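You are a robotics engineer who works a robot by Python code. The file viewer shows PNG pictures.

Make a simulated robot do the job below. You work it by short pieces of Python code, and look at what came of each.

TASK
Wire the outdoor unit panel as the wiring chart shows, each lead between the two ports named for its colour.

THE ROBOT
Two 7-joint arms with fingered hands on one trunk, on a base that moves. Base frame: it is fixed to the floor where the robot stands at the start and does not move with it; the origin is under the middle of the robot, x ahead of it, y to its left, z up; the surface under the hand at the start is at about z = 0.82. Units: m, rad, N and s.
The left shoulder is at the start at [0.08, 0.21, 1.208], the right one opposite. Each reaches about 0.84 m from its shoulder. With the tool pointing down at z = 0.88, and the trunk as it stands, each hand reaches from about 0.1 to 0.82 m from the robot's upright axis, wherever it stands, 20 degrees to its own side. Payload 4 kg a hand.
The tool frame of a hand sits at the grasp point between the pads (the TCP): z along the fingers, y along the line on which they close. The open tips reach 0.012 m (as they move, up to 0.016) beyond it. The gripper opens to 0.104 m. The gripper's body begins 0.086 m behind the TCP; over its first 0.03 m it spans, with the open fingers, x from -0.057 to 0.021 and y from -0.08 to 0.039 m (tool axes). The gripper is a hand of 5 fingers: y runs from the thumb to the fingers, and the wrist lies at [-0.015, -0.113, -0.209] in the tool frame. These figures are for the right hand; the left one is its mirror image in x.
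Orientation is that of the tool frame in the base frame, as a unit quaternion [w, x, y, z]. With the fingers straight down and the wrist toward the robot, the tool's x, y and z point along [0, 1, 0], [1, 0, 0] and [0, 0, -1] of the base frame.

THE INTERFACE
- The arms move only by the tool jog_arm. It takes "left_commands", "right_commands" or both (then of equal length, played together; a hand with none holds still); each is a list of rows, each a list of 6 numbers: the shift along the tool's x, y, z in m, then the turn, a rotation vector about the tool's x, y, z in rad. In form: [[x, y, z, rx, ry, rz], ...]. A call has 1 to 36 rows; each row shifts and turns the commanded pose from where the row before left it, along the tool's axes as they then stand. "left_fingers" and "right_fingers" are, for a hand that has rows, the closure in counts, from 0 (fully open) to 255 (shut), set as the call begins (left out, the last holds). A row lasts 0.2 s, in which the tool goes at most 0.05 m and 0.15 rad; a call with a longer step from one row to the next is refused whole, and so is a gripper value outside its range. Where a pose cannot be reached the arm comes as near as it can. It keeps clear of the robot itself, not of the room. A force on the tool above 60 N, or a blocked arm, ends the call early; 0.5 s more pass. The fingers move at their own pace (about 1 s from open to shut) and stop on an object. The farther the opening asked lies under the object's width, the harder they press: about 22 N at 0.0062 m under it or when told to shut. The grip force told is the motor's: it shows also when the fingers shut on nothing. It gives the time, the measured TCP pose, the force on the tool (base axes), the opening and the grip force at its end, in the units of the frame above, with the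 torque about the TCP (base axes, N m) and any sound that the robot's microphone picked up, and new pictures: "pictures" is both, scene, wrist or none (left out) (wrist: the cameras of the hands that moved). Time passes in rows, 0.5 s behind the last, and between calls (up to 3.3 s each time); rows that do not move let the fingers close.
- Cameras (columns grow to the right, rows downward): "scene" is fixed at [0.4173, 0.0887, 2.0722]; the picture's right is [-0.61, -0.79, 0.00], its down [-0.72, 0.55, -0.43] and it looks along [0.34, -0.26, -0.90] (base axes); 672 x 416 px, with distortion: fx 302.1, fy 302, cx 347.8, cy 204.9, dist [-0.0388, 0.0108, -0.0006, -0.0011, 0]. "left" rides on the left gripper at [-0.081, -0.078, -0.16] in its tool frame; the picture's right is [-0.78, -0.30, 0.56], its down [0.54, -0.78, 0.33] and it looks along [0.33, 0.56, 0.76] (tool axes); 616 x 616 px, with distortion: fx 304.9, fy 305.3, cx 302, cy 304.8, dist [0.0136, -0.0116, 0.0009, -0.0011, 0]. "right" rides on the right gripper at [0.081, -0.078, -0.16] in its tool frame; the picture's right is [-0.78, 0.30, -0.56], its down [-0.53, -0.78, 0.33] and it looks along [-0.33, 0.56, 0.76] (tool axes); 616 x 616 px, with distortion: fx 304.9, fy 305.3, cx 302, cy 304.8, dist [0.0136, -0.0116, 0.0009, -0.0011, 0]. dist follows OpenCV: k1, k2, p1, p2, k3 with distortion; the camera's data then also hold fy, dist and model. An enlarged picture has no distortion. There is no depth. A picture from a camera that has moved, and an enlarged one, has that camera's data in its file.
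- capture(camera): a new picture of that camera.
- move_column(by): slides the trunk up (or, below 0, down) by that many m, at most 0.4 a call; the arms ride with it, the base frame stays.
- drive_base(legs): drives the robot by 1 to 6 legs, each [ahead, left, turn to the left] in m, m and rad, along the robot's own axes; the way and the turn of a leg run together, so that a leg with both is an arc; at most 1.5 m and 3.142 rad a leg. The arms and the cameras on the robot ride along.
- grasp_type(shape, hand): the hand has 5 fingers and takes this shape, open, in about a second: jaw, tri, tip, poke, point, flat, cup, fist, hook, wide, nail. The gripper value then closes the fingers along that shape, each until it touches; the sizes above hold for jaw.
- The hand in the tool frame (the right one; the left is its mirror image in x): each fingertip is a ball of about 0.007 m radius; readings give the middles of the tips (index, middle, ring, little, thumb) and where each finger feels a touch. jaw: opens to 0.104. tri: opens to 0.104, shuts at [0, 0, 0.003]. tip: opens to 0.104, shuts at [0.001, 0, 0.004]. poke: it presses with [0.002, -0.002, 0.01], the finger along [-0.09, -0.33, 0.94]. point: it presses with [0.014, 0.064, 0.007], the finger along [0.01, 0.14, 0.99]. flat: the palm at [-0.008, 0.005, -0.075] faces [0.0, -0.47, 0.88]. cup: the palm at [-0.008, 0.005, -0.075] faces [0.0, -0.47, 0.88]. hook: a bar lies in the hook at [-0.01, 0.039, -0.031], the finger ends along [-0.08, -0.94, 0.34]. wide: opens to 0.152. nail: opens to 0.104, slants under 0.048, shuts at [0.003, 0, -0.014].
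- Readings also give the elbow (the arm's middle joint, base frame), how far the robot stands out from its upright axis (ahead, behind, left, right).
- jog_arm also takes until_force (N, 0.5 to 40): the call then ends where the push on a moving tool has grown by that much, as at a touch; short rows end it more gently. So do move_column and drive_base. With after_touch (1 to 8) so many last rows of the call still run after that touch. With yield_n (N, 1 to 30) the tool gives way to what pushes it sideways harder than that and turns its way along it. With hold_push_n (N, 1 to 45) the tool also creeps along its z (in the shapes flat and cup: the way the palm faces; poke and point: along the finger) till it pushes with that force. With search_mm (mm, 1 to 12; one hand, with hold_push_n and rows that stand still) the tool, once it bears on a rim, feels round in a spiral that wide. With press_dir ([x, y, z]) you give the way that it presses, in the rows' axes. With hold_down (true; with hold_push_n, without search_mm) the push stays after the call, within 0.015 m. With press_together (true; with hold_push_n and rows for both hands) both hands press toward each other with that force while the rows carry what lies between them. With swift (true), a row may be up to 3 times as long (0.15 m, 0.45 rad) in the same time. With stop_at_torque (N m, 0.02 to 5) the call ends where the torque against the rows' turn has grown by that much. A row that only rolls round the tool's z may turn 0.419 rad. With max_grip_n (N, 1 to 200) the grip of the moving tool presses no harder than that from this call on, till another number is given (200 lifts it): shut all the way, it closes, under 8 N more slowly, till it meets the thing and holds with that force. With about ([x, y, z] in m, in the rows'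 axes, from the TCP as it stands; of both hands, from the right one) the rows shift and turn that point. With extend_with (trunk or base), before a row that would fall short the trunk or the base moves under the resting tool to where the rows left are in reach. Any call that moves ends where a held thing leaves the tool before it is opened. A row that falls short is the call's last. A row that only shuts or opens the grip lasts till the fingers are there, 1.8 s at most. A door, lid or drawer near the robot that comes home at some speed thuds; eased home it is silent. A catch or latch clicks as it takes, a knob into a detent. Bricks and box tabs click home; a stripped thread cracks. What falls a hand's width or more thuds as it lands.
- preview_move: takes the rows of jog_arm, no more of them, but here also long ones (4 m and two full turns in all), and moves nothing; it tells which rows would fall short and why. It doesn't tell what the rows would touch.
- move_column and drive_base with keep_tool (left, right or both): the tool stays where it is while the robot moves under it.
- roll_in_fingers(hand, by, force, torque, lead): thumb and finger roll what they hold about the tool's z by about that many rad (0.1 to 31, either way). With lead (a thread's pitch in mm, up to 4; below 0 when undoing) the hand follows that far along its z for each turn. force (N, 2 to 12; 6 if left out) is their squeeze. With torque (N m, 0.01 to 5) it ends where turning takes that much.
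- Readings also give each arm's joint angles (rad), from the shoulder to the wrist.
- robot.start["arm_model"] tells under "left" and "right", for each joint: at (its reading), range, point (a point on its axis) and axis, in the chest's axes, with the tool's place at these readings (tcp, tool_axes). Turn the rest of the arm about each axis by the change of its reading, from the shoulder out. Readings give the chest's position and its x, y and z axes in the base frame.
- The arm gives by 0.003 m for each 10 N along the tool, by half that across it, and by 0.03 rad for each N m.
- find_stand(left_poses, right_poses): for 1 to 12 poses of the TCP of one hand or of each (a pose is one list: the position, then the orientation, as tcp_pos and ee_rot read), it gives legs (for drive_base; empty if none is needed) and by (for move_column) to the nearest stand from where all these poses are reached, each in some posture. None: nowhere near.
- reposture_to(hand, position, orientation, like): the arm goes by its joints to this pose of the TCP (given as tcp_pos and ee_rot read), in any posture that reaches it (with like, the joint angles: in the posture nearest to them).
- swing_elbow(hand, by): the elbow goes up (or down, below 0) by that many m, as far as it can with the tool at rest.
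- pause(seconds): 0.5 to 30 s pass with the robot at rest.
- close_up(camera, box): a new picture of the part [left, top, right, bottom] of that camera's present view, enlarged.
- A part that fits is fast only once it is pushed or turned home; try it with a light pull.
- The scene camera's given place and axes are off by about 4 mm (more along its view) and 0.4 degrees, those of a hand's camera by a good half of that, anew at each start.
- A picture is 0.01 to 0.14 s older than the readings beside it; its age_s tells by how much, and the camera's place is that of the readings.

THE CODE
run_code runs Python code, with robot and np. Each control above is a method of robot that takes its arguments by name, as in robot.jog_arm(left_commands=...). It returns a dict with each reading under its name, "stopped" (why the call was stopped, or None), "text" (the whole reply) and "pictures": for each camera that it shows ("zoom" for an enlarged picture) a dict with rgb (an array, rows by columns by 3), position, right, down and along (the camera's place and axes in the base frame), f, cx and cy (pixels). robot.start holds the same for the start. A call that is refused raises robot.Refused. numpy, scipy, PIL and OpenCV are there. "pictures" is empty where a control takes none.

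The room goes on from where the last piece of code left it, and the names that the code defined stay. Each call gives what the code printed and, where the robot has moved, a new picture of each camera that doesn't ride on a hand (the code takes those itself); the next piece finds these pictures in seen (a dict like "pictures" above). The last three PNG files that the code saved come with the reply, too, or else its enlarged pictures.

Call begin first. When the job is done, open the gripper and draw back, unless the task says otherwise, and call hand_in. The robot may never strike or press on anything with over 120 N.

Request:
begin()

```text
The code runs in /workdir/runs/start0.
clock: 0.0
left_tcp_pos: [0.4508, 0.0871, 1.0053]
left_ee_rot: [0.0, 0.707, 0.707, 0.0]
left_wrist_force: [0.0, -0.2, -0.4]
left_torque: [0.0, 0.0, 0.01]
left_gripper_width: 0.1037
left_gripper_force: 0.0
left_shape: jaw
left_fingertips: [[-0.0062, 0.0581, 0.0031], [0.0104, 0.0589, 0.0037], [0.0279, 0.0602, -0.0006], [0.0432, 0.0568, -0.0187], [0.0001, -0.0593, 0.0019]]
left_joint angles: [-0.304, 0.572, -0.112, 2.053, -0.206, -2.012, 0.269]
left_elbow: [0.2217, 0.166, 0.9463]
right_tcp_pos: [0.4785, -0.3023, 0.9908]
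right_ee_rot: [-0.001, 0.707, 0.707, 0.0]
right_wrist_force: [0.4, 0.6, -0.4]
right_torque: [0.01, 0.02, -0.01]
right_gripper_width: 0.1038
right_gripper_force: 0.1
right_shape: jaw
right_fingertips: [[0.0066, 0.0579, 0.0036], [-0.0114, 0.059, 0.0038], [-0.0273, 0.0585, -0.0002], [-0.0425, 0.0576, -0.0195], [0.0003, -0.0587, 0.0022]]
right_joint angles: [0.108, 0.593, 0.305, 1.953, 0.084, -1.925, -0.363]
right_elbow: [0.2331, -0.2223, 0.9483]
trunk travel left (down, up): [-0.583, 0.257]
robot x, y, heading: [0.0006, -0.0031, -0.004]
stands out: [0.555, 0.27, 0.29, 0.365]
chest position: [0.003, -0.0007, 1.2077]
chest axes: [[1.0, 0.0, -0.0024], [0.0, 1.0, 0.0005], [0.0024, -0.0005, 1.0]]
at 0 s; pictures: scene
```

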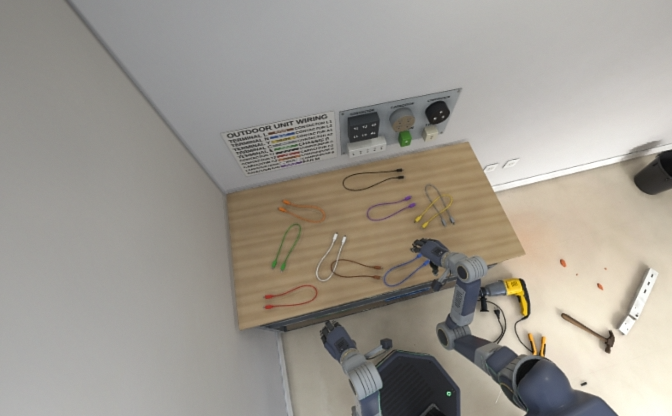

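```python
from PIL import Image
import cv2
def save(p,name):
    Image.fromarray(p['rgb'] if isinstance(p,dict) else p).save(name)
r=robot.close_up(camera='scene',box=[215,100,345,185]); save(r['pictures']['zoom'],'a.png')
print({k:v for k,v in r['pictures']['zoom'].items() if k!='rgb'}, r['pictures']['zoom']['rgb'].shape)
r=robot.close_up(camera='scene',box=[335,80,470,170]); save(r['pictures']['zoom'],'b.png')
r=robot.close_up(camera='scene',box=[220,130,530,340]); save(r['pictures']['zoom'],'c.png')
print(robot.start.keys())
print(robot.start['arm_model'])
print({k:v for k,v in robot.start['pictures']['scene'].items() if k!='rgb'})
```

```text
{'position': array([0.4173, 0.0887, 2.0722]), 'right': array([-0.6076, -0.7942,  0.    ]), 'down': array([-0.7185,  0.5496, -0.4263]), 'along': array([ 0.3386, -0.259 , -0.9046]), 'f': 1461.8, 'cx': 666.7, 'cy': 512.3, 'age_s': 0.032} (416, 672, 3)
dict_keys(['stopped', 'text', 'clock', 'left_tcp_pos', 'left_ee_rot', 'left_wrist_force', 'left_torque', 'left_gripper_width', 'left_gripper_force', 'left_shape', 'left_fingertips', 'left_joint angles', 'left_elbow', 'right_tcp_pos', 'right_ee_rot', 'right_wrist_force', 'right_torque', 'right_gripper_width', 'right_gripper_force', 'right_shape', 'right_fingertips', 'right_joint angles', 'right_elbow', 'trunk travel left (down, up)', 'robot x, y, heading', 'stands out', 'chest position', 'chest axes', 'pictures', 'arm_model'])
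{'left': {'at': [-0.30351, 0.57229, -0.11083, 2.05303, -0.20595, -2.01289, 0.26843], 'range': [[-1.8675, 1.8675], [-1.15192, 2.16421], [-2.56563, 2.56563], [0.03491, 2.56563], [-2.86234, 2.86234], [-2.00713, 2.00713], [-3.00197, 3.00197]], 'point': [[0.0769, 0.2107, 0.0702], [0.0771, 0.2106, 0.0002], [0.1238, 0.196, -0.0754], [0.2175, 0.169, -0.2624], [0.243, 0.1522, -0.1693], [0.3318, 0.1034, 0.0078], [0.3741, 0.1034, -0.048]], 'axis': [[-0.0024, 0.0005, 1.0], [-0.2989, -0.9543, -0.0002], [-0.5188, 0.1623, 0.8394], [-0.3857, -0.9206, -0.0604], [-0.4353, 0.2393, -0.8679], [-0.2113, -0.9643, -0.1599], [-0.6047, 0.0004, 0.7964]], 'slides': [False, False, False, False, False, False, False], 'tcp': [0.446, 0.0883, -0.201], 'tool_axes': [[0.0, 1.0, -0.0005], [1.0, 0.0, 0.0037], [0.0037, -0.0005, -1.0]]}, 'right': {'at': [0.10891, 0.59411, 0.30561, 1.95372, 0.08308, -1.92475, -0.36373], 'range': [[-1.8675, 1.8675], [-1.15192, 2.16421], [-2.56563, 2.56563], [0.03491, 2.56563], [-2.86234, 2.86234], [-2.00713, 2.00713], [-3.00197, 3.00197]], 'point': [[0.0769, -0.2093, 0.0704], [0.0771, -0.2094, 0.0004], [0.1274, -0.2149, -0.0741], [0.2296, -0.2201, -0.2585], [0.2605, -0.2481, -0.1698], [0.3602, -0.3162, -0.0054], [0.4025, -0.3163, -0.0611]], 'axis': [[0.0024, -0.0005, -1.0], [-0.1087, -0.9941, 0.0003], [0.5584, -0.0613, -0.8273], [-0.3511, -0.921, -0.1688], [0.4886, -0.334, 0.8061], [-0.2836, -0.9345, -0.2152], [0.6046, 0.0, -0.7966]], 'slides': [False, False, False, False, False, False, False], 'tcp': [0.4744, -0.3012, -0.2142], 'tool_axes': [[0.0003, 1.0, 0.0002], [1.0, -0.0003, 0.0035], [0.0035, 0.0002, -1.0]]}}
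{'position': array([0.4173, 0.0887, 2.0722]), 'right': array([-0.6076, -0.7942,  0.    ]), 'down': array([-0.7185,  0.5496, -0.4263]), 'along': array([ 0.3386, -0.259 , -0.9046]), 'f': 302.1, 'cx': 347.8, 'cy': 204.9, 'fy': 302.0, 'dist': array([-0.0388,  0.0108, -0.0006, -0.0011,  0.    ]), 'model': 'radial', 'age_s': 0.032}
at 0 s; pictures: a.png, b.png, c.png
```

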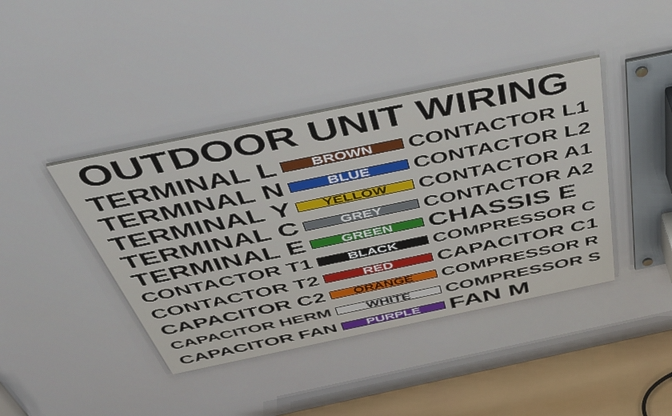

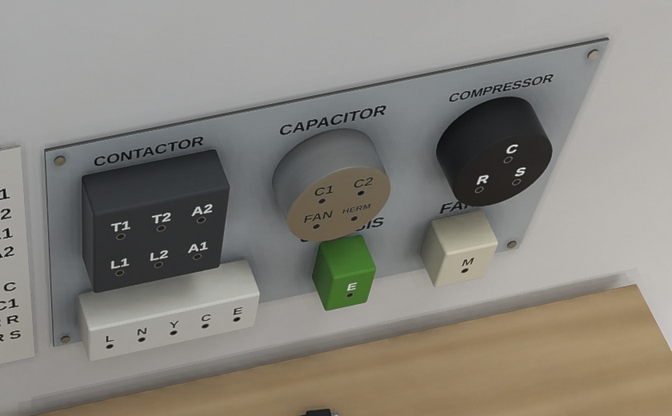

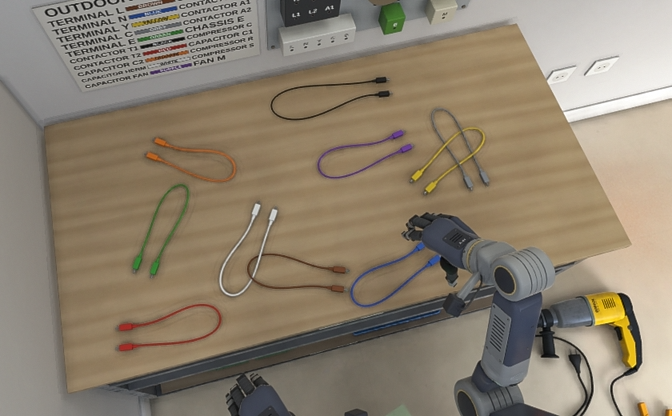

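```python
from scipy.spatial.transform import Rotation as Rot
np.set_printoptions(precision=4,suppress=True,linewidth=160)
def ray(p,u,v):
    f=p['f']; fy=p.get('fy',f)
    if 'dist' in p and p['dist'] is not None:
        K=np.array([[f,0,p['cx']],[0,fy,p['cy']],[0,0,1]])
        x,y=cv2.undistortPoints(np.array([[[u,v]]],float),K,np.array(p['dist'],float))[0,0]
    else:
        x,y=(u-p['cx'])/f,(v-p['cy'])/fy
    d=x*np.array(p['right'])+y*np.array(p['down'])+np.array(p['along'])
    return np.array(p['position'],float),d/np.linalg.norm(d)
def onz(p,u,v,z):
    o,d=ray(p,u,v); return o+d*(z-o[2])/d[2]
def onplane(p,u,v,p0,n):
    o,d=ray(p,u,v); return o+d*np.dot(np.array(p0)-o,n)/np.dot(d,n)
def proj(p,X):
    X=np.atleast_2d(np.array(X,float))-np.array(p['position'])
    c=np.stack([X@np.array(p['right']),X@np.array(p['down']),X@np.array(p['along'])],1)
    f=p['f']; fy=p.get('fy',f)
    K=np.array([[f,0,p['cx']],[0,fy,p['cy']],[0,0,1]])
    dist=np.array(p['dist'],float) if p.get('dist') is not None else np.zeros(5)
    uv,_=cv2.projectPoints(c.reshape(-1,1,3),np.zeros(3),np.zeros(3),K,dist)
    return uv.reshape(-1,2)
S0=robot.start['pictures']['scene']
for uv in [(227,194),(469,142),(526,254),(240,330)]:
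    print(uv,onz(S0,*uv,0.82))
r=robot.close_up(camera='scene',box=[255,215,365,315]); save(r['pictures']['zoom'],'a.png')
r=robot.close_up(camera='scene',box=[360,160,470,240]); save(r['pictures']['zoom'],'b.png')
r=robot.capture(camera='right'); save(r['pictures']['right'],'c.png')
print({k:v for k,v in r['pictures']['right'].items() if k!='rgb'})
```

```text
(227, 194) [1.2745 0.1453 0.82  ]
(469, 142) [ 0.7913 -0.9802  0.82  ]
(526, 254) [ 0.2321 -0.7384  0.82  ]
(240, 330) [0.7139 0.3862 0.82  ]
{'position': array([ 0.4022, -0.2216,  1.1519]), 'right': array([ 0.2954, -0.7771,  0.5558]), 'down': array([-0.7774, -0.5336, -0.3329]), 'along': array([ 0.5553, -0.3337, -0.7618]), 'f': 304.9, 'cx': 302.0, 'cy': 304.8, 'fy': 305.3, 'dist': array([ 0.0136, -0.0116,  0.0009, -0.0011,  0.    ]), 'model': 'radial', 'age_s': 0.031}
at 0 s; pictures: a.png, b.png, c.png
```

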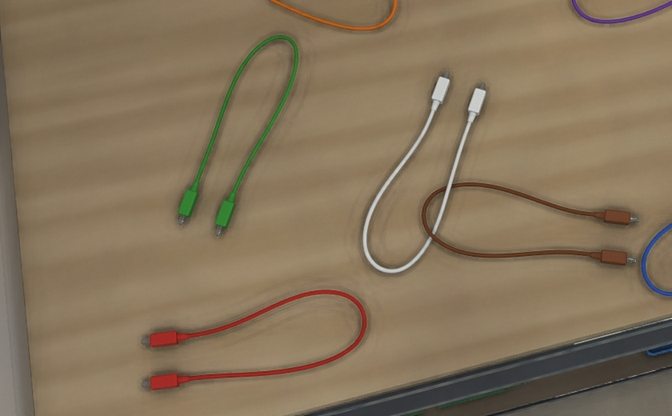

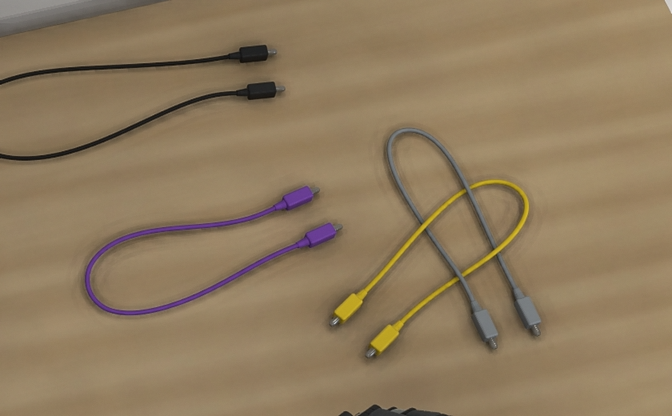

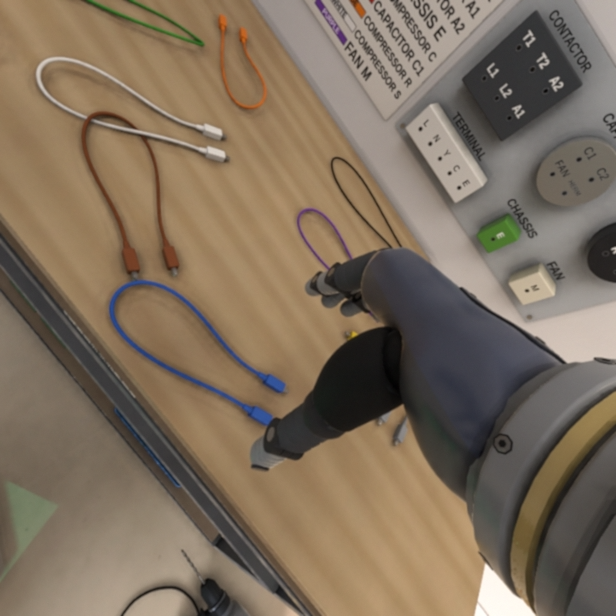

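```python
R0=r['pictures']['right']
r=robot.close_up(camera='right',box=[100,215,200,315]); Z1=r['pictures']['zoom']; save(Z1,'a.png')
r=robot.close_up(camera='right',box=[395,0,616,221]); Z2=r['pictures']['zoom']; save(Z2,'b.png')
r=robot.close_up(camera='right',box=[456,130,616,330]); Z3=r['pictures']['zoom']; save(Z3,'c.png')
print(Z1['rgb'].shape,Z2['rgb'].shape,Z3['rgb'].shape)
```

```text
(616, 616, 3) (616, 616, 3) (616, 616, 3)
at 0 s; pictures: a.png, b.png, c.png
```

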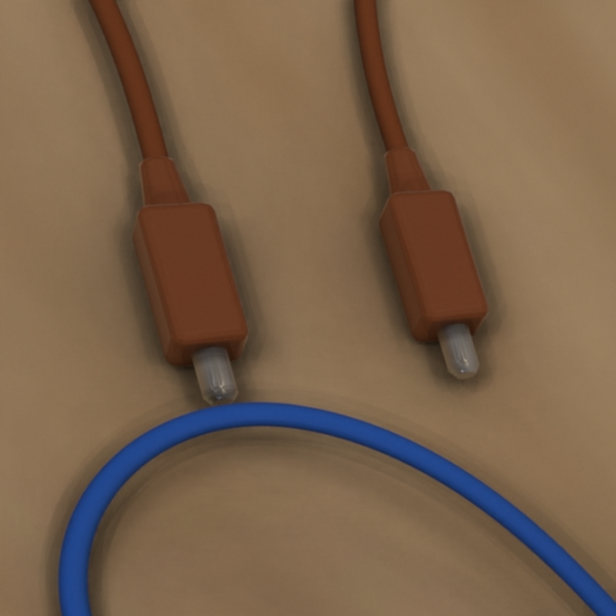

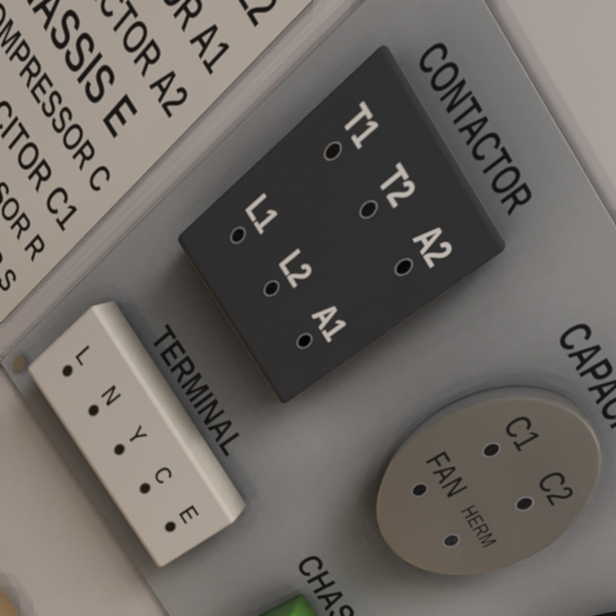

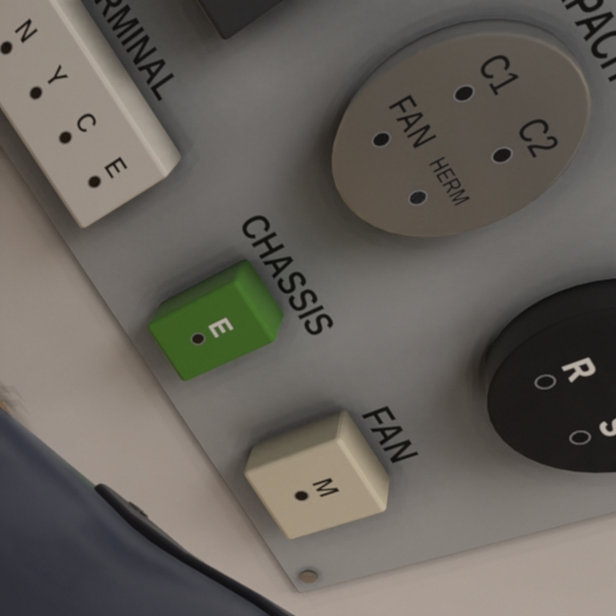

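```python
r=robot.close_up(camera='scene',box=[335,80,470,170]); ZS=r['pictures']['zoom']
def tri(rays):
    A=np.zeros((3,3)); b=np.zeros(3)
    for o,d in rays:
        M=np.eye(3)-np.outer(d,d); A+=M; b+=M@o
    X=np.linalg.solve(A,b)
    res=[np.linalg.norm((np.eye(3)-np.outer(d,d))@(X-o)) for o,d in rays]
    return X,res
sc={'T1':(121,237),'T2':(161,228),'A2':(201,219),'L1':(119,273),'L2':(158,265),'A1':(197,257),'tL':(109,346),'tN':(141,339),'tY':(173,332),'tC':(205,326),'tE':(237,319),
'C1':(322,201),'C2':(361,193),'FAN':(316,226),'HERM':(354,218),'E':(349,295),'M':(465,270),'cR':(479,189),'cS':(516,182),'cC':(508,159)}
z2={'T1':(333,151),'T2':(368,209),'A2':(403,266),'L1':(238,235),'L2':(271,288),'A1':(304,341),'tL':(67,371),'tN':(93,410),'tY':(119,449),'tC':(145,488),'tE':(170,526),'C1':(491,449),'C2':(524,503),'FAN':(419,489),'HERM':(451,540)}
z3={'E':(197,338),'M':(301,495),'cR':(545,381),'cS':(580,437)}
P0={}
th=-0.405
nW=np.array([np.cos(th),np.sin(th),0]); tW=np.array([-np.sin(th),np.cos(th),0])
for k in sc:
    if k in z2: rr=ray(Z2,*z2[k])
    elif k in z3: rr=ray(Z3,*z3[k])
    else: continue
    X,res=tri([ray(ZS,*sc[k]),rr]); P0[k]=X
    print(k,X,np.round(res,4),'n,t',round(X@nW,4),round(X@tW,4))
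for uv in [(140,208),(213,205),(170,345),(246,335),(222,400)]:
    print(onz(Z1,*uv,0.832))
```

```text
T1 [ 1.0132 -0.409   1.1165] [0.0005 0.0005] n,t 1.0923 0.0233
T2 [ 0.9997 -0.4421  1.1164] [0.0001 0.0001] n,t 1.0931 -0.0124
A2 [ 0.9862 -0.4755  1.1166] [0.0007 0.0007] n,t 1.0938 -0.0484
L1 [ 1.0132 -0.4086  1.0668] [0.0008 0.0008] n,t 1.0922 0.0237
L2 [ 0.9988 -0.4415  1.0668] [0.0002 0.0002] n,t 1.092 -0.0122
A1 [ 0.9844 -0.4748  1.0668] [0.0002 0.0002] n,t 1.0918 -0.0485
tL [ 1.0153 -0.401   0.9569] [0.0007 0.0007] n,t 1.0912 0.0315
tN [ 1.0027 -0.4302  0.9571] [0.0002 0.0002] n,t 1.091 -0.0003
tY [ 0.99   -0.4596  0.9573] [0.0003 0.0003] n,t 1.091 -0.0323
tC [ 0.9763 -0.4886  0.9578] [0.0004 0.0004] n,t 1.0898 -0.0644
tE [ 0.9637 -0.518   0.9578] [0.0012 0.0012] n,t 1.0899 -0.0964
C1 [ 0.9414 -0.5774  1.1089] [0.0015 0.0015] n,t 1.0927 -0.1598
C2 [ 0.9273 -0.6109  1.1088] [0.0018 0.0018] n,t 1.093 -0.1961
FAN [ 0.9414 -0.5773  1.075 ] [0.0015 0.0015] n,t 1.0928 -0.1596
HERM [ 0.9274 -0.6109  1.0749] [0.0017 0.0017] n,t 1.0931 -0.1961
E [ 0.9193 -0.625   0.9568] [0.0018 0.0018] n,t 1.0911 -0.2122
M [ 0.8726 -0.7376  0.9561] [0.003 0.003] n,t 1.0927 -0.3341
cR [ 0.8812 -0.7219  1.0787] [0.0024 0.0024] n,t 1.0944 -0.3163
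cS [ 0.8665 -0.755   1.0786] [0.0024 0.0024] n,t 1.0939 -0.3525
[ 0.5658 -0.1534  0.832 ]
[ 0.5734 -0.1612  0.832 ]
[ 0.5475 -0.1701  0.832 ]
[ 0.556  -0.1778  0.832 ]
[ 0.5438 -0.1812  0.832 ]
at 0 s; pictures: 011_zoom.png
```

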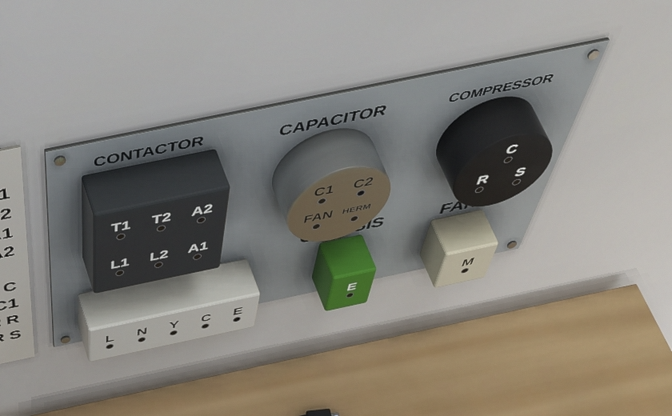

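```python
import time
t0=time.time()
r=robot.grasp_type(shape='tip',hand='right')
print(r['text'])
print(time.time()-t0)
r=robot.capture(camera='right'); save(r['pictures']['right'],'a.png')
r=robot.capture(camera='left'); save(r['pictures']['left'],'b.png')
r=robot.close_up(camera='scene',box=[395,220,495,300]); save(r['pictures']['zoom'],'c.png')
```

```text
clock: 0.9
left_tcp_pos: [0.451, 0.0872, 1.0058]
left_ee_rot: [0.0, 0.707, 0.707, 0.0]
left_wrist_force: [0.0, -1.6, 0.8]
left_torque: [-0.02, 0.0, -0.01]
left_gripper_width: 0.1037
left_gripper_force: 0.0
left_shape: jaw
left_fingertips: [[-0.0062, 0.0581, 0.0031], [0.0104, 0.0589, 0.0037], [0.0279, 0.0602, -0.0006], [0.0432, 0.0568, -0.0187], [0.0001, -0.0593, 0.0019]]
left_joint angles: [-0.304, 0.576, -0.11, 2.051, -0.206, -2.016, 0.267]
left_elbow: [0.2235, 0.1675, 0.9462]
right_tcp_pos: [0.4787, -0.3022, 0.9911]
right_ee_rot: [-0.001, 0.707, 0.707, 0.0]
right_wrist_force: [0.3, -0.9, 0.1]
right_torque: [0.04, -0.03, 0.03]
right_gripper_width: 0.103
right_gripper_force: 0.2
right_shape: tip
right_fingertips: [[-0.0002, 0.0581, 0.0031], [-0.0091, -0.0034, -0.0435], [-0.0254, -0.0071, -0.0502], [-0.0353, -0.0095, -0.0557], [0.0003, -0.0587, 0.0022]]
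right_joint angles: [0.108, 0.597, 0.305, 1.953, 0.082, -1.927, -0.363]
right_elbow: [0.2307, -0.2204, 0.9497]
trunk travel left (down, up): [-0.583, 0.257]
robot x, y, heading: [0.0006, -0.0031, -0.004]
stands out: [0.546, 0.27, 0.29, 0.365]
chest position: [0.0029, -0.0007, 1.2077]
chest axes: [[1.0, 0.0, -0.0023], [0.0, 1.0, 0.0005], [0.0023, -0.0005, 1.0]]
0.9515886306762695
at 1 s; pictures: scene, a.png, b.png, c.png
```

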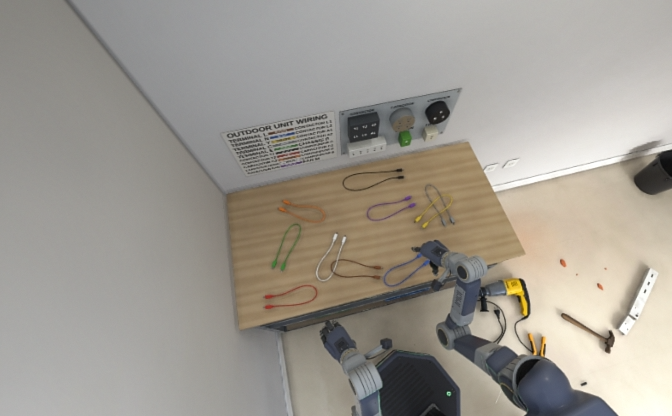

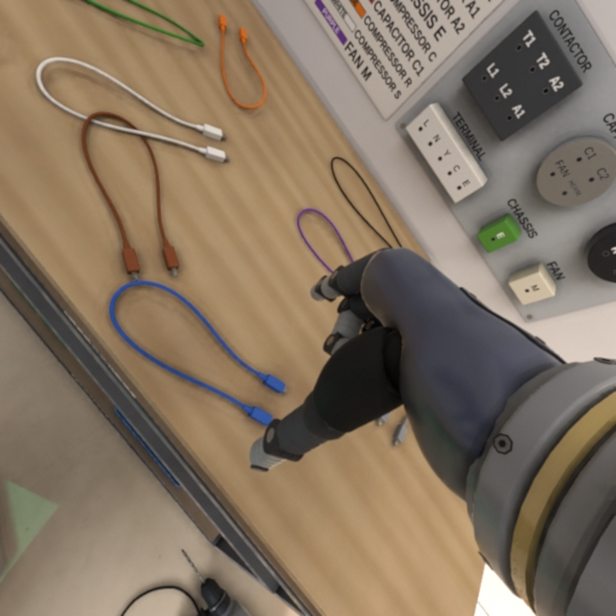

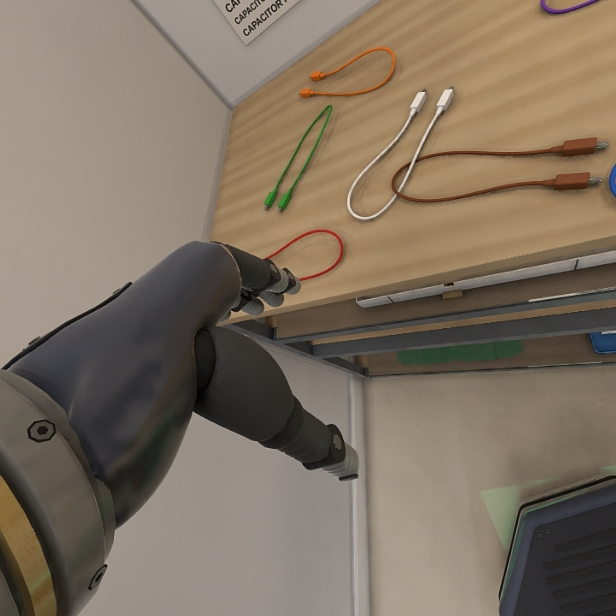

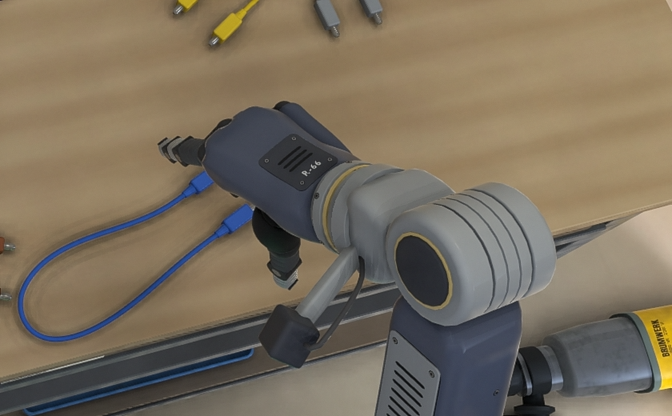

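```python
from scipy.optimize import least_squares
LAST={'r':r}
LAST['r']=robot.pause(seconds=0.5)
def q2R(q): return Rot.from_quat([q[1],q[2],q[3],q[0]]).as_matrix()
def R2q(R):
    x,y,z,w=Rot.from_matrix(R).as_quat(); return [float(w),float(x),float(y),float(z)]
def pose(h,r=None):
    r=r or LAST['r']; return np.array(r[h+'_tcp_pos'],float),q2R(r[h+'_ee_rot'])
def upd(r):
    if 'right_tcp_pos' in r: LAST['r']=r
    return r
def mkrows(p0,R0,p1,R1,vs=0.04,ws=0.12,nmin=1):
    rv=Rot.from_matrix(R0.T@R1).as_rotvec()
    n=int(max(nmin,np.ceil(np.linalg.norm(p1-p0)/vs),np.ceil(np.linalg.norm(rv)/ws)))
    rows=[];R=R0.copy(); dR=Rot.from_rotvec(rv/n).as_matrix()
    for i in range(n):
        rows.append([float(x) for x in list(R.T@((p1-p0)/n))+list(rv/n)]); R=R@dR
    return rows
def jog(h,rows,fingers=None,**kw):
    r=None
    for i in range(0,len(rows),36):
        a={h+'_commands':rows[i:i+36]}
        if fingers is not None: a[h+'_fingers']=int(fingers)
        r=upd(robot.jog_arm(**a,**kw))
        if r['stopped']: print('STOPPED:',r['stopped']); break
    return r
def goto(h,p,R=None,vs=0.04,ws=0.12,fingers=None,**kw):
    p0,R0=pose(h)
    if R is None: R=R0
    r=jog(h,mkrows(p0,R0,np.array(p,float),R,vs,ws),fingers,**kw)
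    p1,R1=pose(h)
    e=np.linalg.norm(p1-p); ea=np.linalg.norm(Rot.from_matrix(R1.T@R).as_rotvec())
    if e>0.004 or ea>0.03: print('goto err',round(e,4),round(ea,3))
    return r
AM=robot.start['arm_model']
def fk(h,q,full=False):
    m=AM[h]; Rr=np.eye(3); t=np.zeros(3); pts=[]
    for i in range(7):
        a=np.array(m['axis'][i]); a=a/np.linalg.norm(a); p=np.array(m['point'][i])
        pts.append(Rr@p+t)
        Ri=Rot.from_rotvec(a*(q[i]-m['at'][i])).as_matrix()
        t=Rr@(p-Ri@p)+t; Rr=Rr@Ri
    P=Rr@np.array(m['tcp'])+t; Rt=Rr@np.array(m['tool_axes']).T
    return (P,Rt,pts) if full else (P,Rt)
def chest(r=None):
    r=r or LAST['r']; return np.array(r['chest position']),np.array(r['chest axes']).T
for h in ['left','right']:
    P,Rt=fk(h,LAST['r'][h+'_joint angles']); c,C=chest(); print(c+C@P,pose(h)[0]); print(C@Rt)
print(LAST['r']['right_tcp_pos'],LAST['r']['right_ee_rot'],LAST['r']['right_fingertips'])
def Rz(a): return Rot.from_rotvec([0,0,a]).as_matrix()
pl,Rl=pose('left')
rows=mkrows(pl,Rl,np.array([0.50,0.0,1.0]),Rz(-1.2)@Rl)
print(robot.preview_move(left_commands=rows)['text'])
```

```text
[0.4487 0.0877 1.0063] [0.451  0.0871 1.0058]
[[ 0.0003  1.     -0.0002]
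 [ 1.     -0.0003  0.0008]
 [ 0.0008 -0.0002 -1.    ]]
[ 0.4773 -0.3013  0.9924] [ 0.4788 -0.3022  0.9911]
[[-0.0006  1.     -0.001 ]
 [ 1.      0.0006  0.0015]
 [ 0.0015 -0.001  -1.    ]]
[0.4788, -0.3022, 0.9911] [-0.001, 0.707, 0.707, 0.0] [[0.0006, 0.0578, 0.0026], [-0.0088, -0.0034, -0.0475], [-0.025, -0.0082, -0.054], [-0.0358, -0.0082, -0.0604], [-0.0003, -0.0594, 0.0019]]
every row is in reach
left fingertips at the last pose, as now bent (base frame): [[0.514, -0.056, 0.997], [0.531, -0.051, 0.996], [0.547, -0.045, 1.0], [0.56, -0.037, 1.019], [0.478, 0.055, 0.998]]
at 1 s; pictures: scene
```

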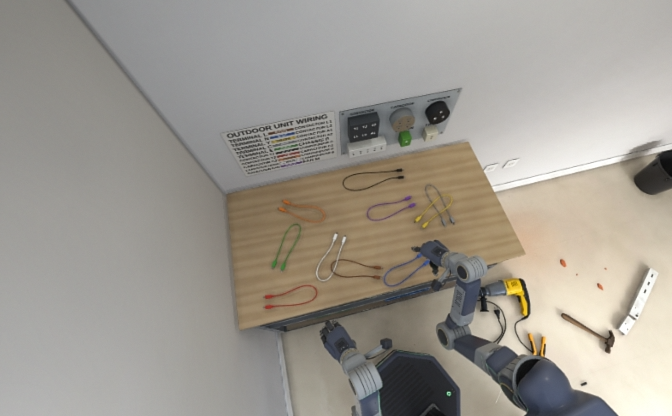

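```python
CAM={'right':dict(p=np.array([0.081,-0.078,-0.16])),'left':dict(p=np.array([-0.081,-0.078,-0.16]))}
for h in CAM:
    pc=robot.capture(camera=h)['pictures'][h]; p,R=pose(h)
    CAM[h]['p']=R.T@(pc['position']-p); CAM[h]['R']=R.T@np.stack([pc['right'],pc['down'],pc['along']],1)
    print(CAM[h])
def ik(h,P,Rt,q0,cp=None,cR=None,w=0.02,marg=0.0):
    if cp is None: cp,cR=chest()
    Pc=cR.T@(P-cp); Rc=cR.T@Rt
    lo,hi=np.array(AM[h]['range']).T; lo=lo+marg; hi=hi-marg
    q0=np.clip(q0,lo+1e-4,hi-1e-4)
    def f(q):
        a,b=fk(h,q); return np.r_[(a-Pc)*10,Rot.from_matrix(Rc.T@b).as_rotvec()*2,w*(q-q0)]
    s=least_squares(f,q0,bounds=(lo,hi),max_nfev=60)
    e=f(s.x); return s.x,np.linalg.norm(e[:3])/10,np.linalg.norm(e[3:6])/2
def look_pose(h,campos,target,roll,uv=(0,0)):
    z=np.array(target)-campos; z/=np.linalg.norm(z)
    x=np.cross([0,0,-1],z); x/=np.linalg.norm(x); y=np.cross(z,x)
    Rc=np.stack([x,y,z],1)@Rz(roll)
    d=np.array([uv[0],uv[1],1.]); d/=np.linalg.norm(d)
    ax=np.cross(d,[0,0,1.]); 
    if np.linalg.norm(ax)>1e-9: Rc=Rc@Rot.from_rotvec(ax/np.linalg.norm(ax)*np.arccos(d[2])).as_matrix()
    R=Rc@CAM[h]['R'].T
    return campos-R@CAM[h]['p'],R
tg=np.array([0.48,-0.27,1.13])
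for roll in np.arange(-1.5,1.6,0.5):
    P,R=look_pose('left',np.array([0.46,0.06,1.14]),tg,roll,(0.4,0))
    q,e,ea=ik('left',P,R,np.array(LAST['r']['left_joint angles']))
    print(round(roll,2),P,q,round(e,3),round(ea,3))
```

```text
{'p': array([ 0.0808, -0.0764, -0.161 ]), 'R': array([[-0.7765, -0.5339, -0.3344],
       [ 0.2952, -0.7772,  0.5556],
       [-0.5565,  0.3327,  0.7612]])}
{'p': array([-0.0795, -0.0776, -0.1603]), 'R': array([[-0.7757,  0.5346,  0.3354],
       [-0.2967, -0.7779,  0.5539],
       [ 0.557 ,  0.3302,  0.7621]])}
-1.5 [ 0.4406 -0.1191  1.0653] [-0.5091  0.3156  0.2718  1.7122  1.144  -1.1942  1.018 ] 0.0 0.0
-1.0 [ 0.4774 -0.1167  1.0593] [-0.5649  0.4353  0.4343  1.5145  1.2395 -1.2024  0.3568] 0.0 0.0
-0.5 [ 0.5126 -0.115   1.0717] [-0.6069  0.6264  0.6288  1.3236  1.2455 -1.3274 -0.2489] 0.0 0.0
0.0 [ 0.5377 -0.1143  1.0995] [-0.5726  0.805   0.7018  1.1809  1.2231 -1.4571 -0.7631] 0.0 0.0
0.5 [ 0.5463 -0.1149  1.1359] [-0.5316  0.9306  0.6857  1.1234  1.2173 -1.5647 -1.1933] 0.0 0.0
1.0 [ 0.5365 -0.1165  1.172 ] [-0.513   0.9945  0.6191  1.1683  1.2312 -1.655  -1.5602] 0.0 0.0
1.5 [ 0.5106 -0.1189  1.1989] [-0.506   0.9937  0.516   1.3019  1.2587 -1.7211 -1.8912] 0.0 0.0
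at 1 s; pictures: none, as the robot has not moved
```

```python
pr,Rr=pose('right')
goto('right',[0.48,-0.28,1.13],Rr,fingers=215)
P,R=look_pose('left',np.array([0.46,0.08,1.14]),np.array([0.48,-0.28,1.15]),0,(0.4,0))
goto('left',P,R)
def zoom_at(cam,X,half,name=None):
    pc=robot.capture(camera=cam)['pictures'][cam]
    u,v=proj(pc,X)[0]
    H,W=pc['rgb'].shape[:2]
    hx=half*W/H if cam=='scene' else half
    u=np.clip(u,hx,W-hx); v=np.clip(v,half,H-half)
    z=robot.close_up(camera=cam,box=[float(u-hx),float(v-half),float(u+hx),float(v+half)])['pictures']['zoom']
    if name: save(z,name)
    return z
print(LAST['r']['right_gripper_width'],LAST['r']['right_fingertips'])
r=robot.capture(camera='left'); save(r['pictures']['left'],'a.png')
z=zoom_at('left',pose('right')[0]+[0,0,0.03],80,'b.png')
z=zoom_at('right',pose('right')[0],80,'c.png')
```

```text
0.0175 [[-0.0002, 0.015, 0.0041], [-0.0094, -0.003, -0.0473], [-0.0247, -0.0065, -0.0555], [-0.0365, -0.0076, -0.0621], [0.0, -0.016, 0.0029]]
at 7 s; pictures: scene, a.png, b.png, c.png
```

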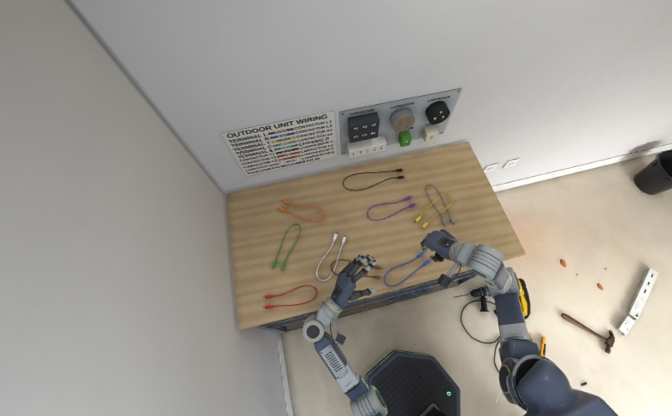

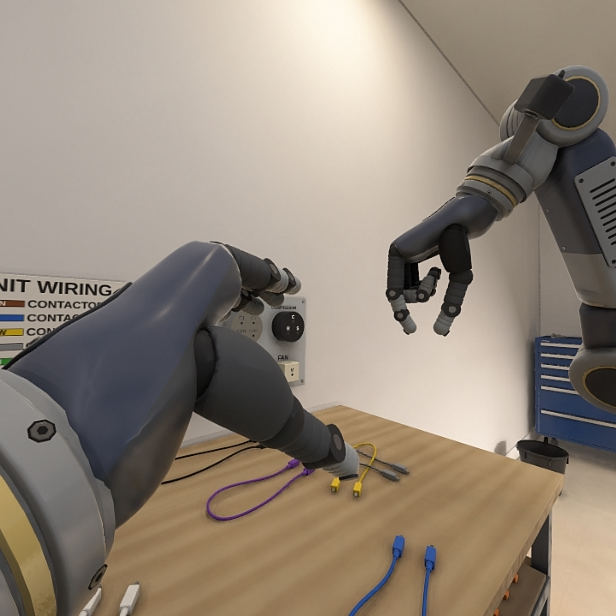

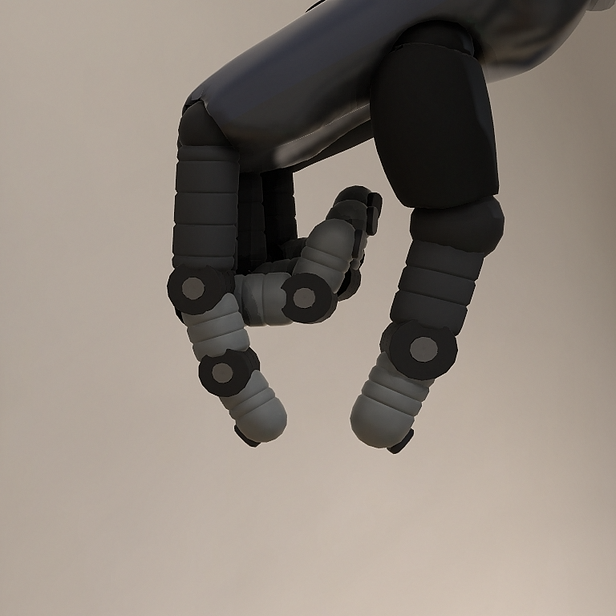

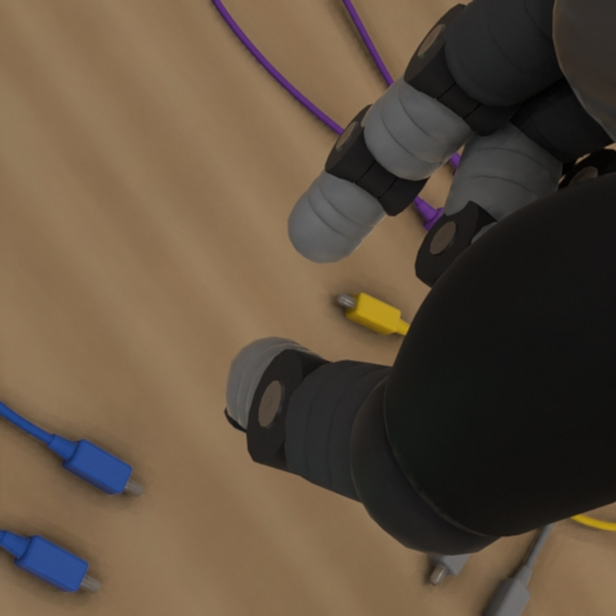

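```python
pl_=robot.capture(camera='left')['pictures']['left']
Xb=onz(pl_,415,552,0.826); print(Xb)
A=zoom_at('left',Xb,45,'a.png'); B=zoom_at('right',Xb,45,'b.png'); Cc=zoom_at('scene',Xb,25,'c.png')
```

```text
[ 0.4937 -0.3651  0.826 ]
at 7 s; pictures: a.png, b.png, c.png
```

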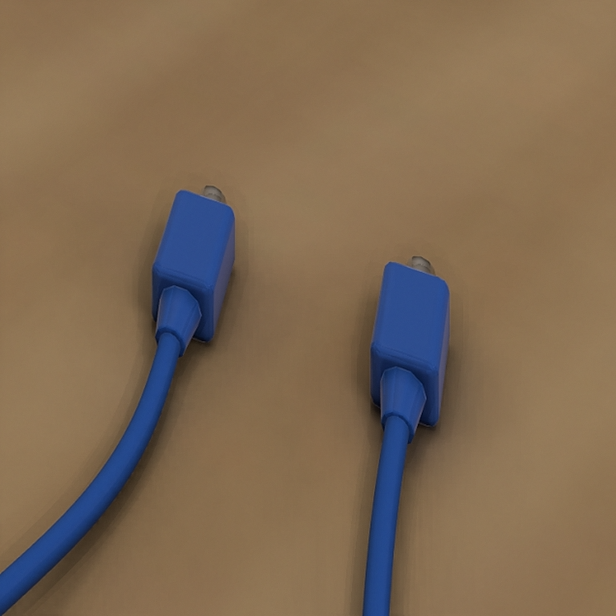

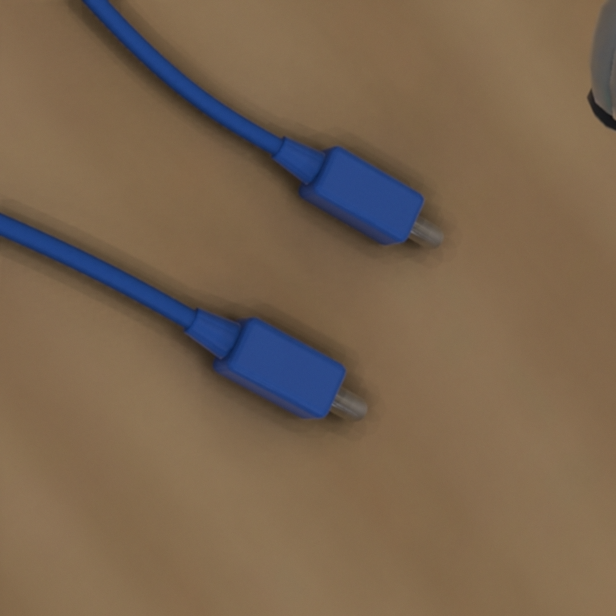

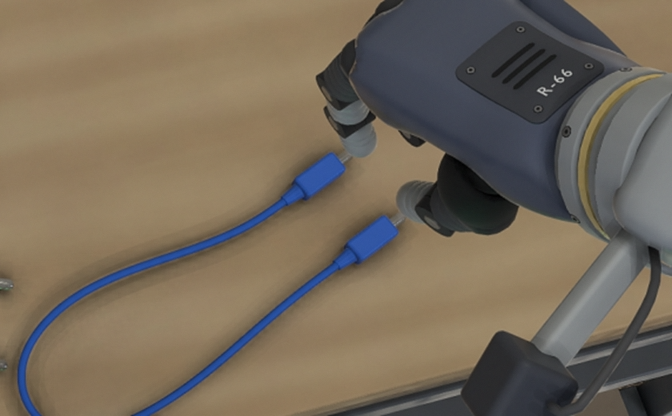

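```python
pa=[(388,261),(450,282),(441,372),(371,349)]; pb=[(347,367),(329,416),(227,366),(250,317)]
Xs=[]
for a,b in zip(pa,pb):
    X,res=tri([ray(A,*a),ray(B,*b)]); Xs.append(X); print(X,np.round(res,4))
Xs=np.array(Xs)
print([round(np.linalg.norm(Xs[i]-Xs[(i+1)%4]),4) for i in range(4)])
ax=(Xs[0]+Xs[1]-Xs[2]-Xs[3]); ax[2]=0; ax/=np.linalg.norm(ax)
print('bottom',onplane(A,438,429,Xs[2],ax),onplane(A,371,404,Xs[3],ax))
zt=Xs[:,2].mean()
print('pin',onz(B,368,414,zt-0.007),onz(B,331,397,zt-0.007), np.linalg.norm(onz(B,352,392,zt-0.007)-onz(B,342,416,zt-0.007)))
print('relief',onz(B,190,320,zt-0.007),Xs[2:].mean(0))
# cable length of the blue lead
Zb=zoom_at('scene',onz(S0,405,272,0.82),30,'c.png')
```

```text
[ 0.4821 -0.3756  0.8329] [0.0029 0.0029]
[ 0.4714 -0.3761  0.8323] [0.0035 0.0035]
[ 0.472  -0.3505  0.8328] [0.0032 0.0032]
[ 0.4834 -0.3512  0.8322] [0.0025 0.0025]
[np.float64(0.0107), np.float64(0.0256), np.float64(0.0114), np.float64(0.0244)]
bottom [ 0.4694 -0.3504  0.8215] [ 0.481  -0.3511  0.8215]
pin [ 0.4796 -0.3877  0.8256] [ 0.4796 -0.3781  0.8256] 0.005216065391321858
relief [ 0.4816 -0.3418  0.8256] [ 0.4777 -0.3509  0.8325]
at 7 s; pictures: c.png
```

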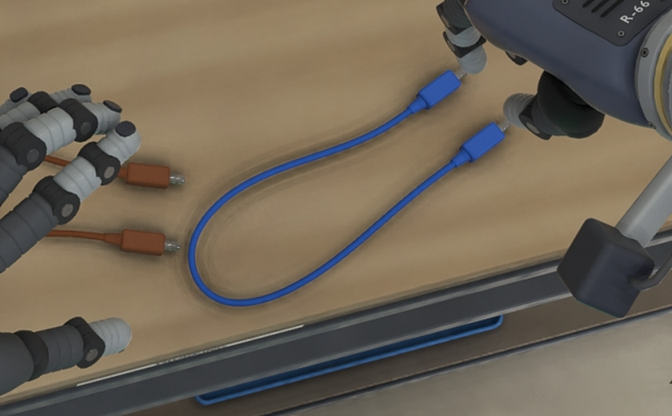

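```python
pts=[(420,104),(390,125),(350,145),(300,161),(250,181),(215,207),(195,238),(193,270),(208,294),(240,303),(275,295),(320,271),(360,240),(410,201),(462,158)]
W=np.array([onz(Zb,*p,0.822) for p in pts]); print('len',np.linalg.norm(np.diff(W,axis=0),axis=1).sum())
def NT(X): X=np.array(X); return np.array([X@nW,X@tW,X[2]]) if X.ndim==1 else np.stack([X@nW,X@tW,X[:,2]],1)
def WD(n,t,z): return n*nW+t*tW+np.array([0,0,z])
def topview(name='t.png',z=0.826,res=0.001,nr=(0.46,1.16),tr=(0.68,-0.64),boxes=None):
    ns=np.arange(nr[1],nr[0],-res); ts=np.arange(tr[0],tr[1],-res)
    Tt,Nn=np.meshgrid(ts,ns); X=Nn[...,None]*nW+Tt[...,None]*tW+np.array([0,0,z])
    out=np.zeros(X.shape,np.uint8)
    Sx=robot.capture(camera='scene')['pictures']['scene']
    H,Wd=Nn.shape; nh=max(1,int(round((nr[1]-nr[0])/0.25))); nw=max(1,int(round((tr[0]-tr[1])/0.33)))
    for i in range(nh):
        for j in range(nw):
            sl=(slice(i*H//nh,(i+1)*H//nh),slice(j*Wd//nw,(j+1)*Wd//nw))
            Xs=X[sl]; uv=proj(Sx,Xs[[0,0,-1,-1],[0,-1,0,-1]])
            b=[*(uv.min(0)-3),*(uv.max(0)+3)]
            Z=robot.close_up(camera='scene',box=[float(x) for x in b])['pictures']['zoom']
            D=Xs-Z['position']; zz=D@Z['along']
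            mx=(D@Z['right']/zz*Z['f']+Z['cx']).astype(np.float32); my=(D@Z['down']/zz*Z['f']+Z['cy']).astype(np.float32)
            out[sl]=cv2.remap(Z['rgb'],mx,my,cv2.INTER_LINEAR)
    im=out.copy()
    for n in np.arange(np.ceil(nr[0]*10)/10,nr[1],0.1):
        y=int((nr[1]-n)/res); cv2.line(im,(0,y),(12,y),(255,0,0),1); cv2.putText(im,'%.1f'%n,(14,y+4),0,0.4,(255,0,0),1)
        for t in np.arange(np.floor(tr[0]*10)/10,tr[1],-0.1):
            x=int((tr[0]-t)/res); cv2.drawMarker(im,(x,y),(0,0,0),cv2.MARKER_CROSS,5,1)
    for t in np.arange(np.floor(tr[0]*10)/10,tr[1],-0.1):
        x=int((tr[0]-t)/res); cv2.putText(im,'%.1f'%t,(x-12,12),0,0.4,(255,0,0),1)
    save(im,name); return out
T=topview()
r=robot.close_up(camera='scene',box=[230,250,530,416]); save(r['pictures']['zoom'],'b.png')
```

```text
len 0.3922186561515357
at 7 s; pictures: t.png, b.png
```

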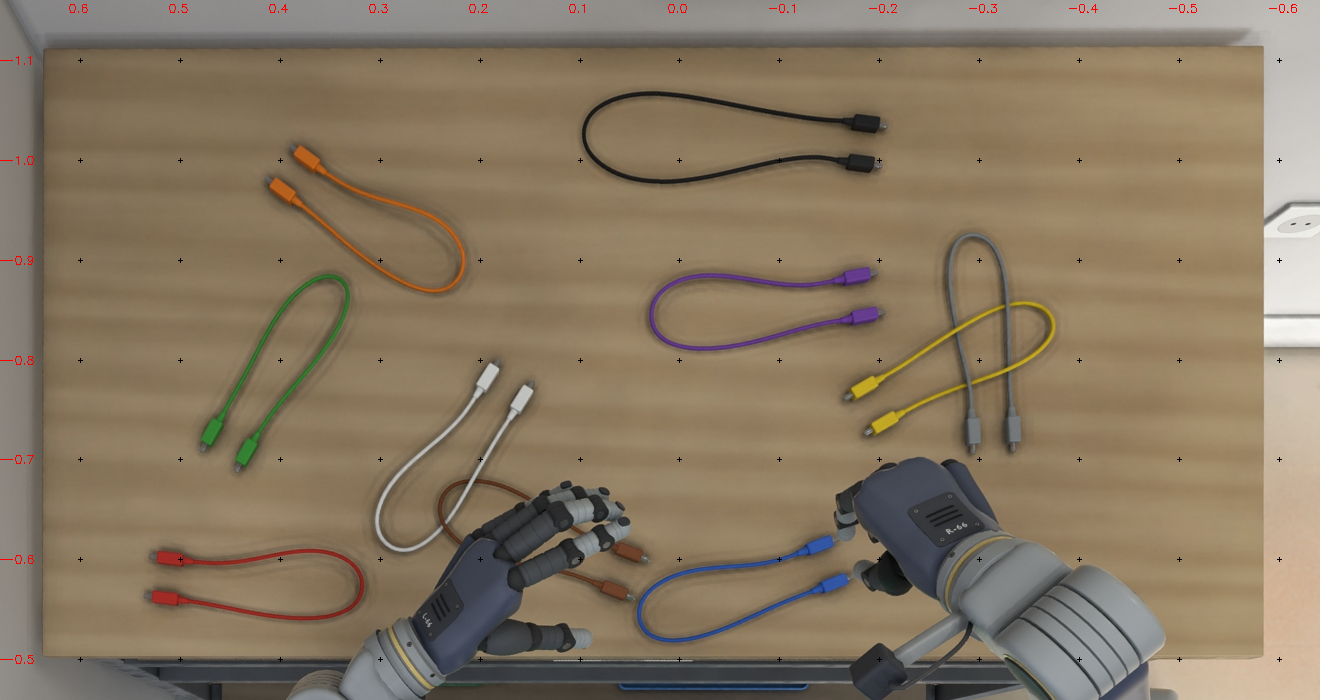

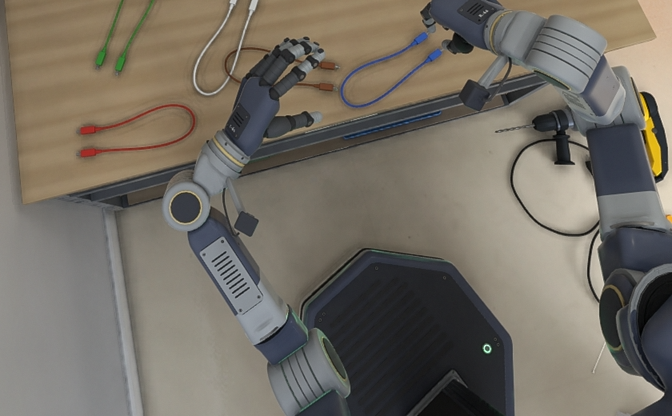

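```python
T=topview('a.png',z=0.01,res=0.002,nr=(-0.3,0.8),tr=(0.7,-1.0))
pr,Rr=pose('right')
```

```text
Traceback (most recent call last):
  File "code12", line 2, in <module>
    T=topview('a.png',z=0.01,res=0.002,nr=(-0.3,0.8),tr=(0.7,-1.0))
  File "code11", line 17, in topview
    Z=robot.close_up(camera='scene',box=[float(x) for x in b])['pictures']['zoom']
      ~~~~~~~~~~~~~~^^^^^^^^^^^^^^^^^^^^^^^^^^^^^^^^^^^^^^^^^^
Refused: 439.44318936186517 is not a number from 0 to 416
at 7 s; pictures: 061_zoom.png, 062_zoom.png, 063_zoom.png
```

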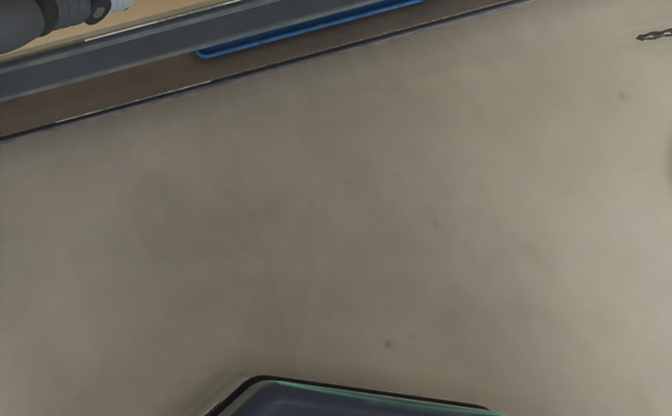

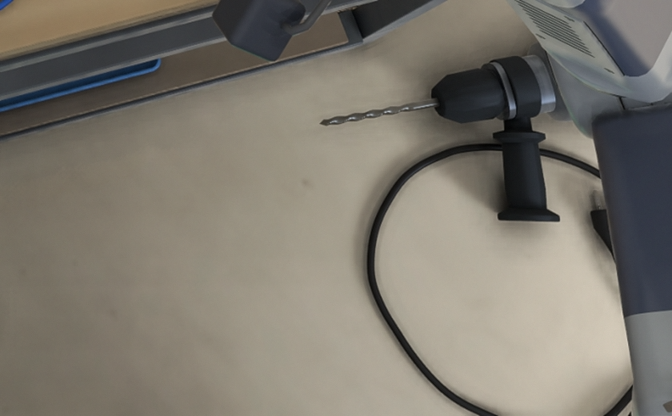

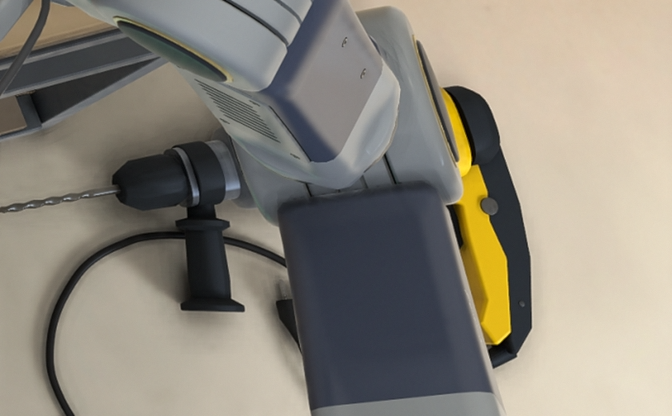

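```python
def floorview(name,z=0.01,res=0.002,nr=(-0.3,0.8),tr=(0.8,-1.0)):
    Sx=robot.capture(camera='scene')['pictures']['scene']
    ns=np.arange(nr[1],nr[0],-res); ts=np.arange(tr[0],tr[1],-res)
    Tt,Nn=np.meshgrid(ts,ns); X=Nn[...,None]*nW+Tt[...,None]*tW+np.array([0,0,z])
    uv=proj(Sx,X.reshape(-1,3)).reshape(*Nn.shape,2).astype(np.float32)
    im=cv2.remap(Sx['rgb'],uv[...,0],uv[...,1],cv2.INTER_CUBIC)
    for n in np.arange(np.ceil(nr[0]*10)/10,nr[1],0.1):
        y=int((nr[1]-n)/res); cv2.putText(im,'%.1f'%n,(4,y+4),0,0.4,(255,0,0),1)
        for t in np.arange(np.floor(tr[0]*10)/10,tr[1],-0.1):
            x=int((tr[0]-t)/res); cv2.drawMarker(im,(x,y),(255,0,0),cv2.MARKER_CROSS,5,1)
    for t in np.arange(np.floor(tr[0]*10)/10,tr[1],-0.1):
        x=int((tr[0]-t)/res); cv2.putText(im,'%.1f'%t,(x-12,12),0,0.4,(255,0,0),1)
    save(im,name)
floorview('a.png')
Sx=robot.capture(camera='scene')['pictures']['scene']
for z in (0.0,0.1,0.2,0.3):
    print(z,[onz(Sx,*uv,z)[:2] for uv in [(394,349),(433,356),(459,389),(365,375)]])
```

```text
0.0 [array([ 0.2271, -0.1295]), array([ 0.0481, -0.2949]), array([-0.1788, -0.2936]), array([0.2249, 0.104 ])]
0.1 [array([ 0.2363, -0.119 ]), array([ 0.0659, -0.2764]), array([-0.1501, -0.2751]), array([0.2342, 0.1033])]
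0.2 [array([ 0.2454, -0.1085]), array([ 0.0837, -0.2579]), array([-0.1213, -0.2567]), array([0.2435, 0.1025])]
0.3 [array([ 0.2546, -0.0979]), array([ 0.1015, -0.2394]), array([-0.0925, -0.2382]), array([0.2528, 0.1018])]
at 7 s; pictures: a.png
```

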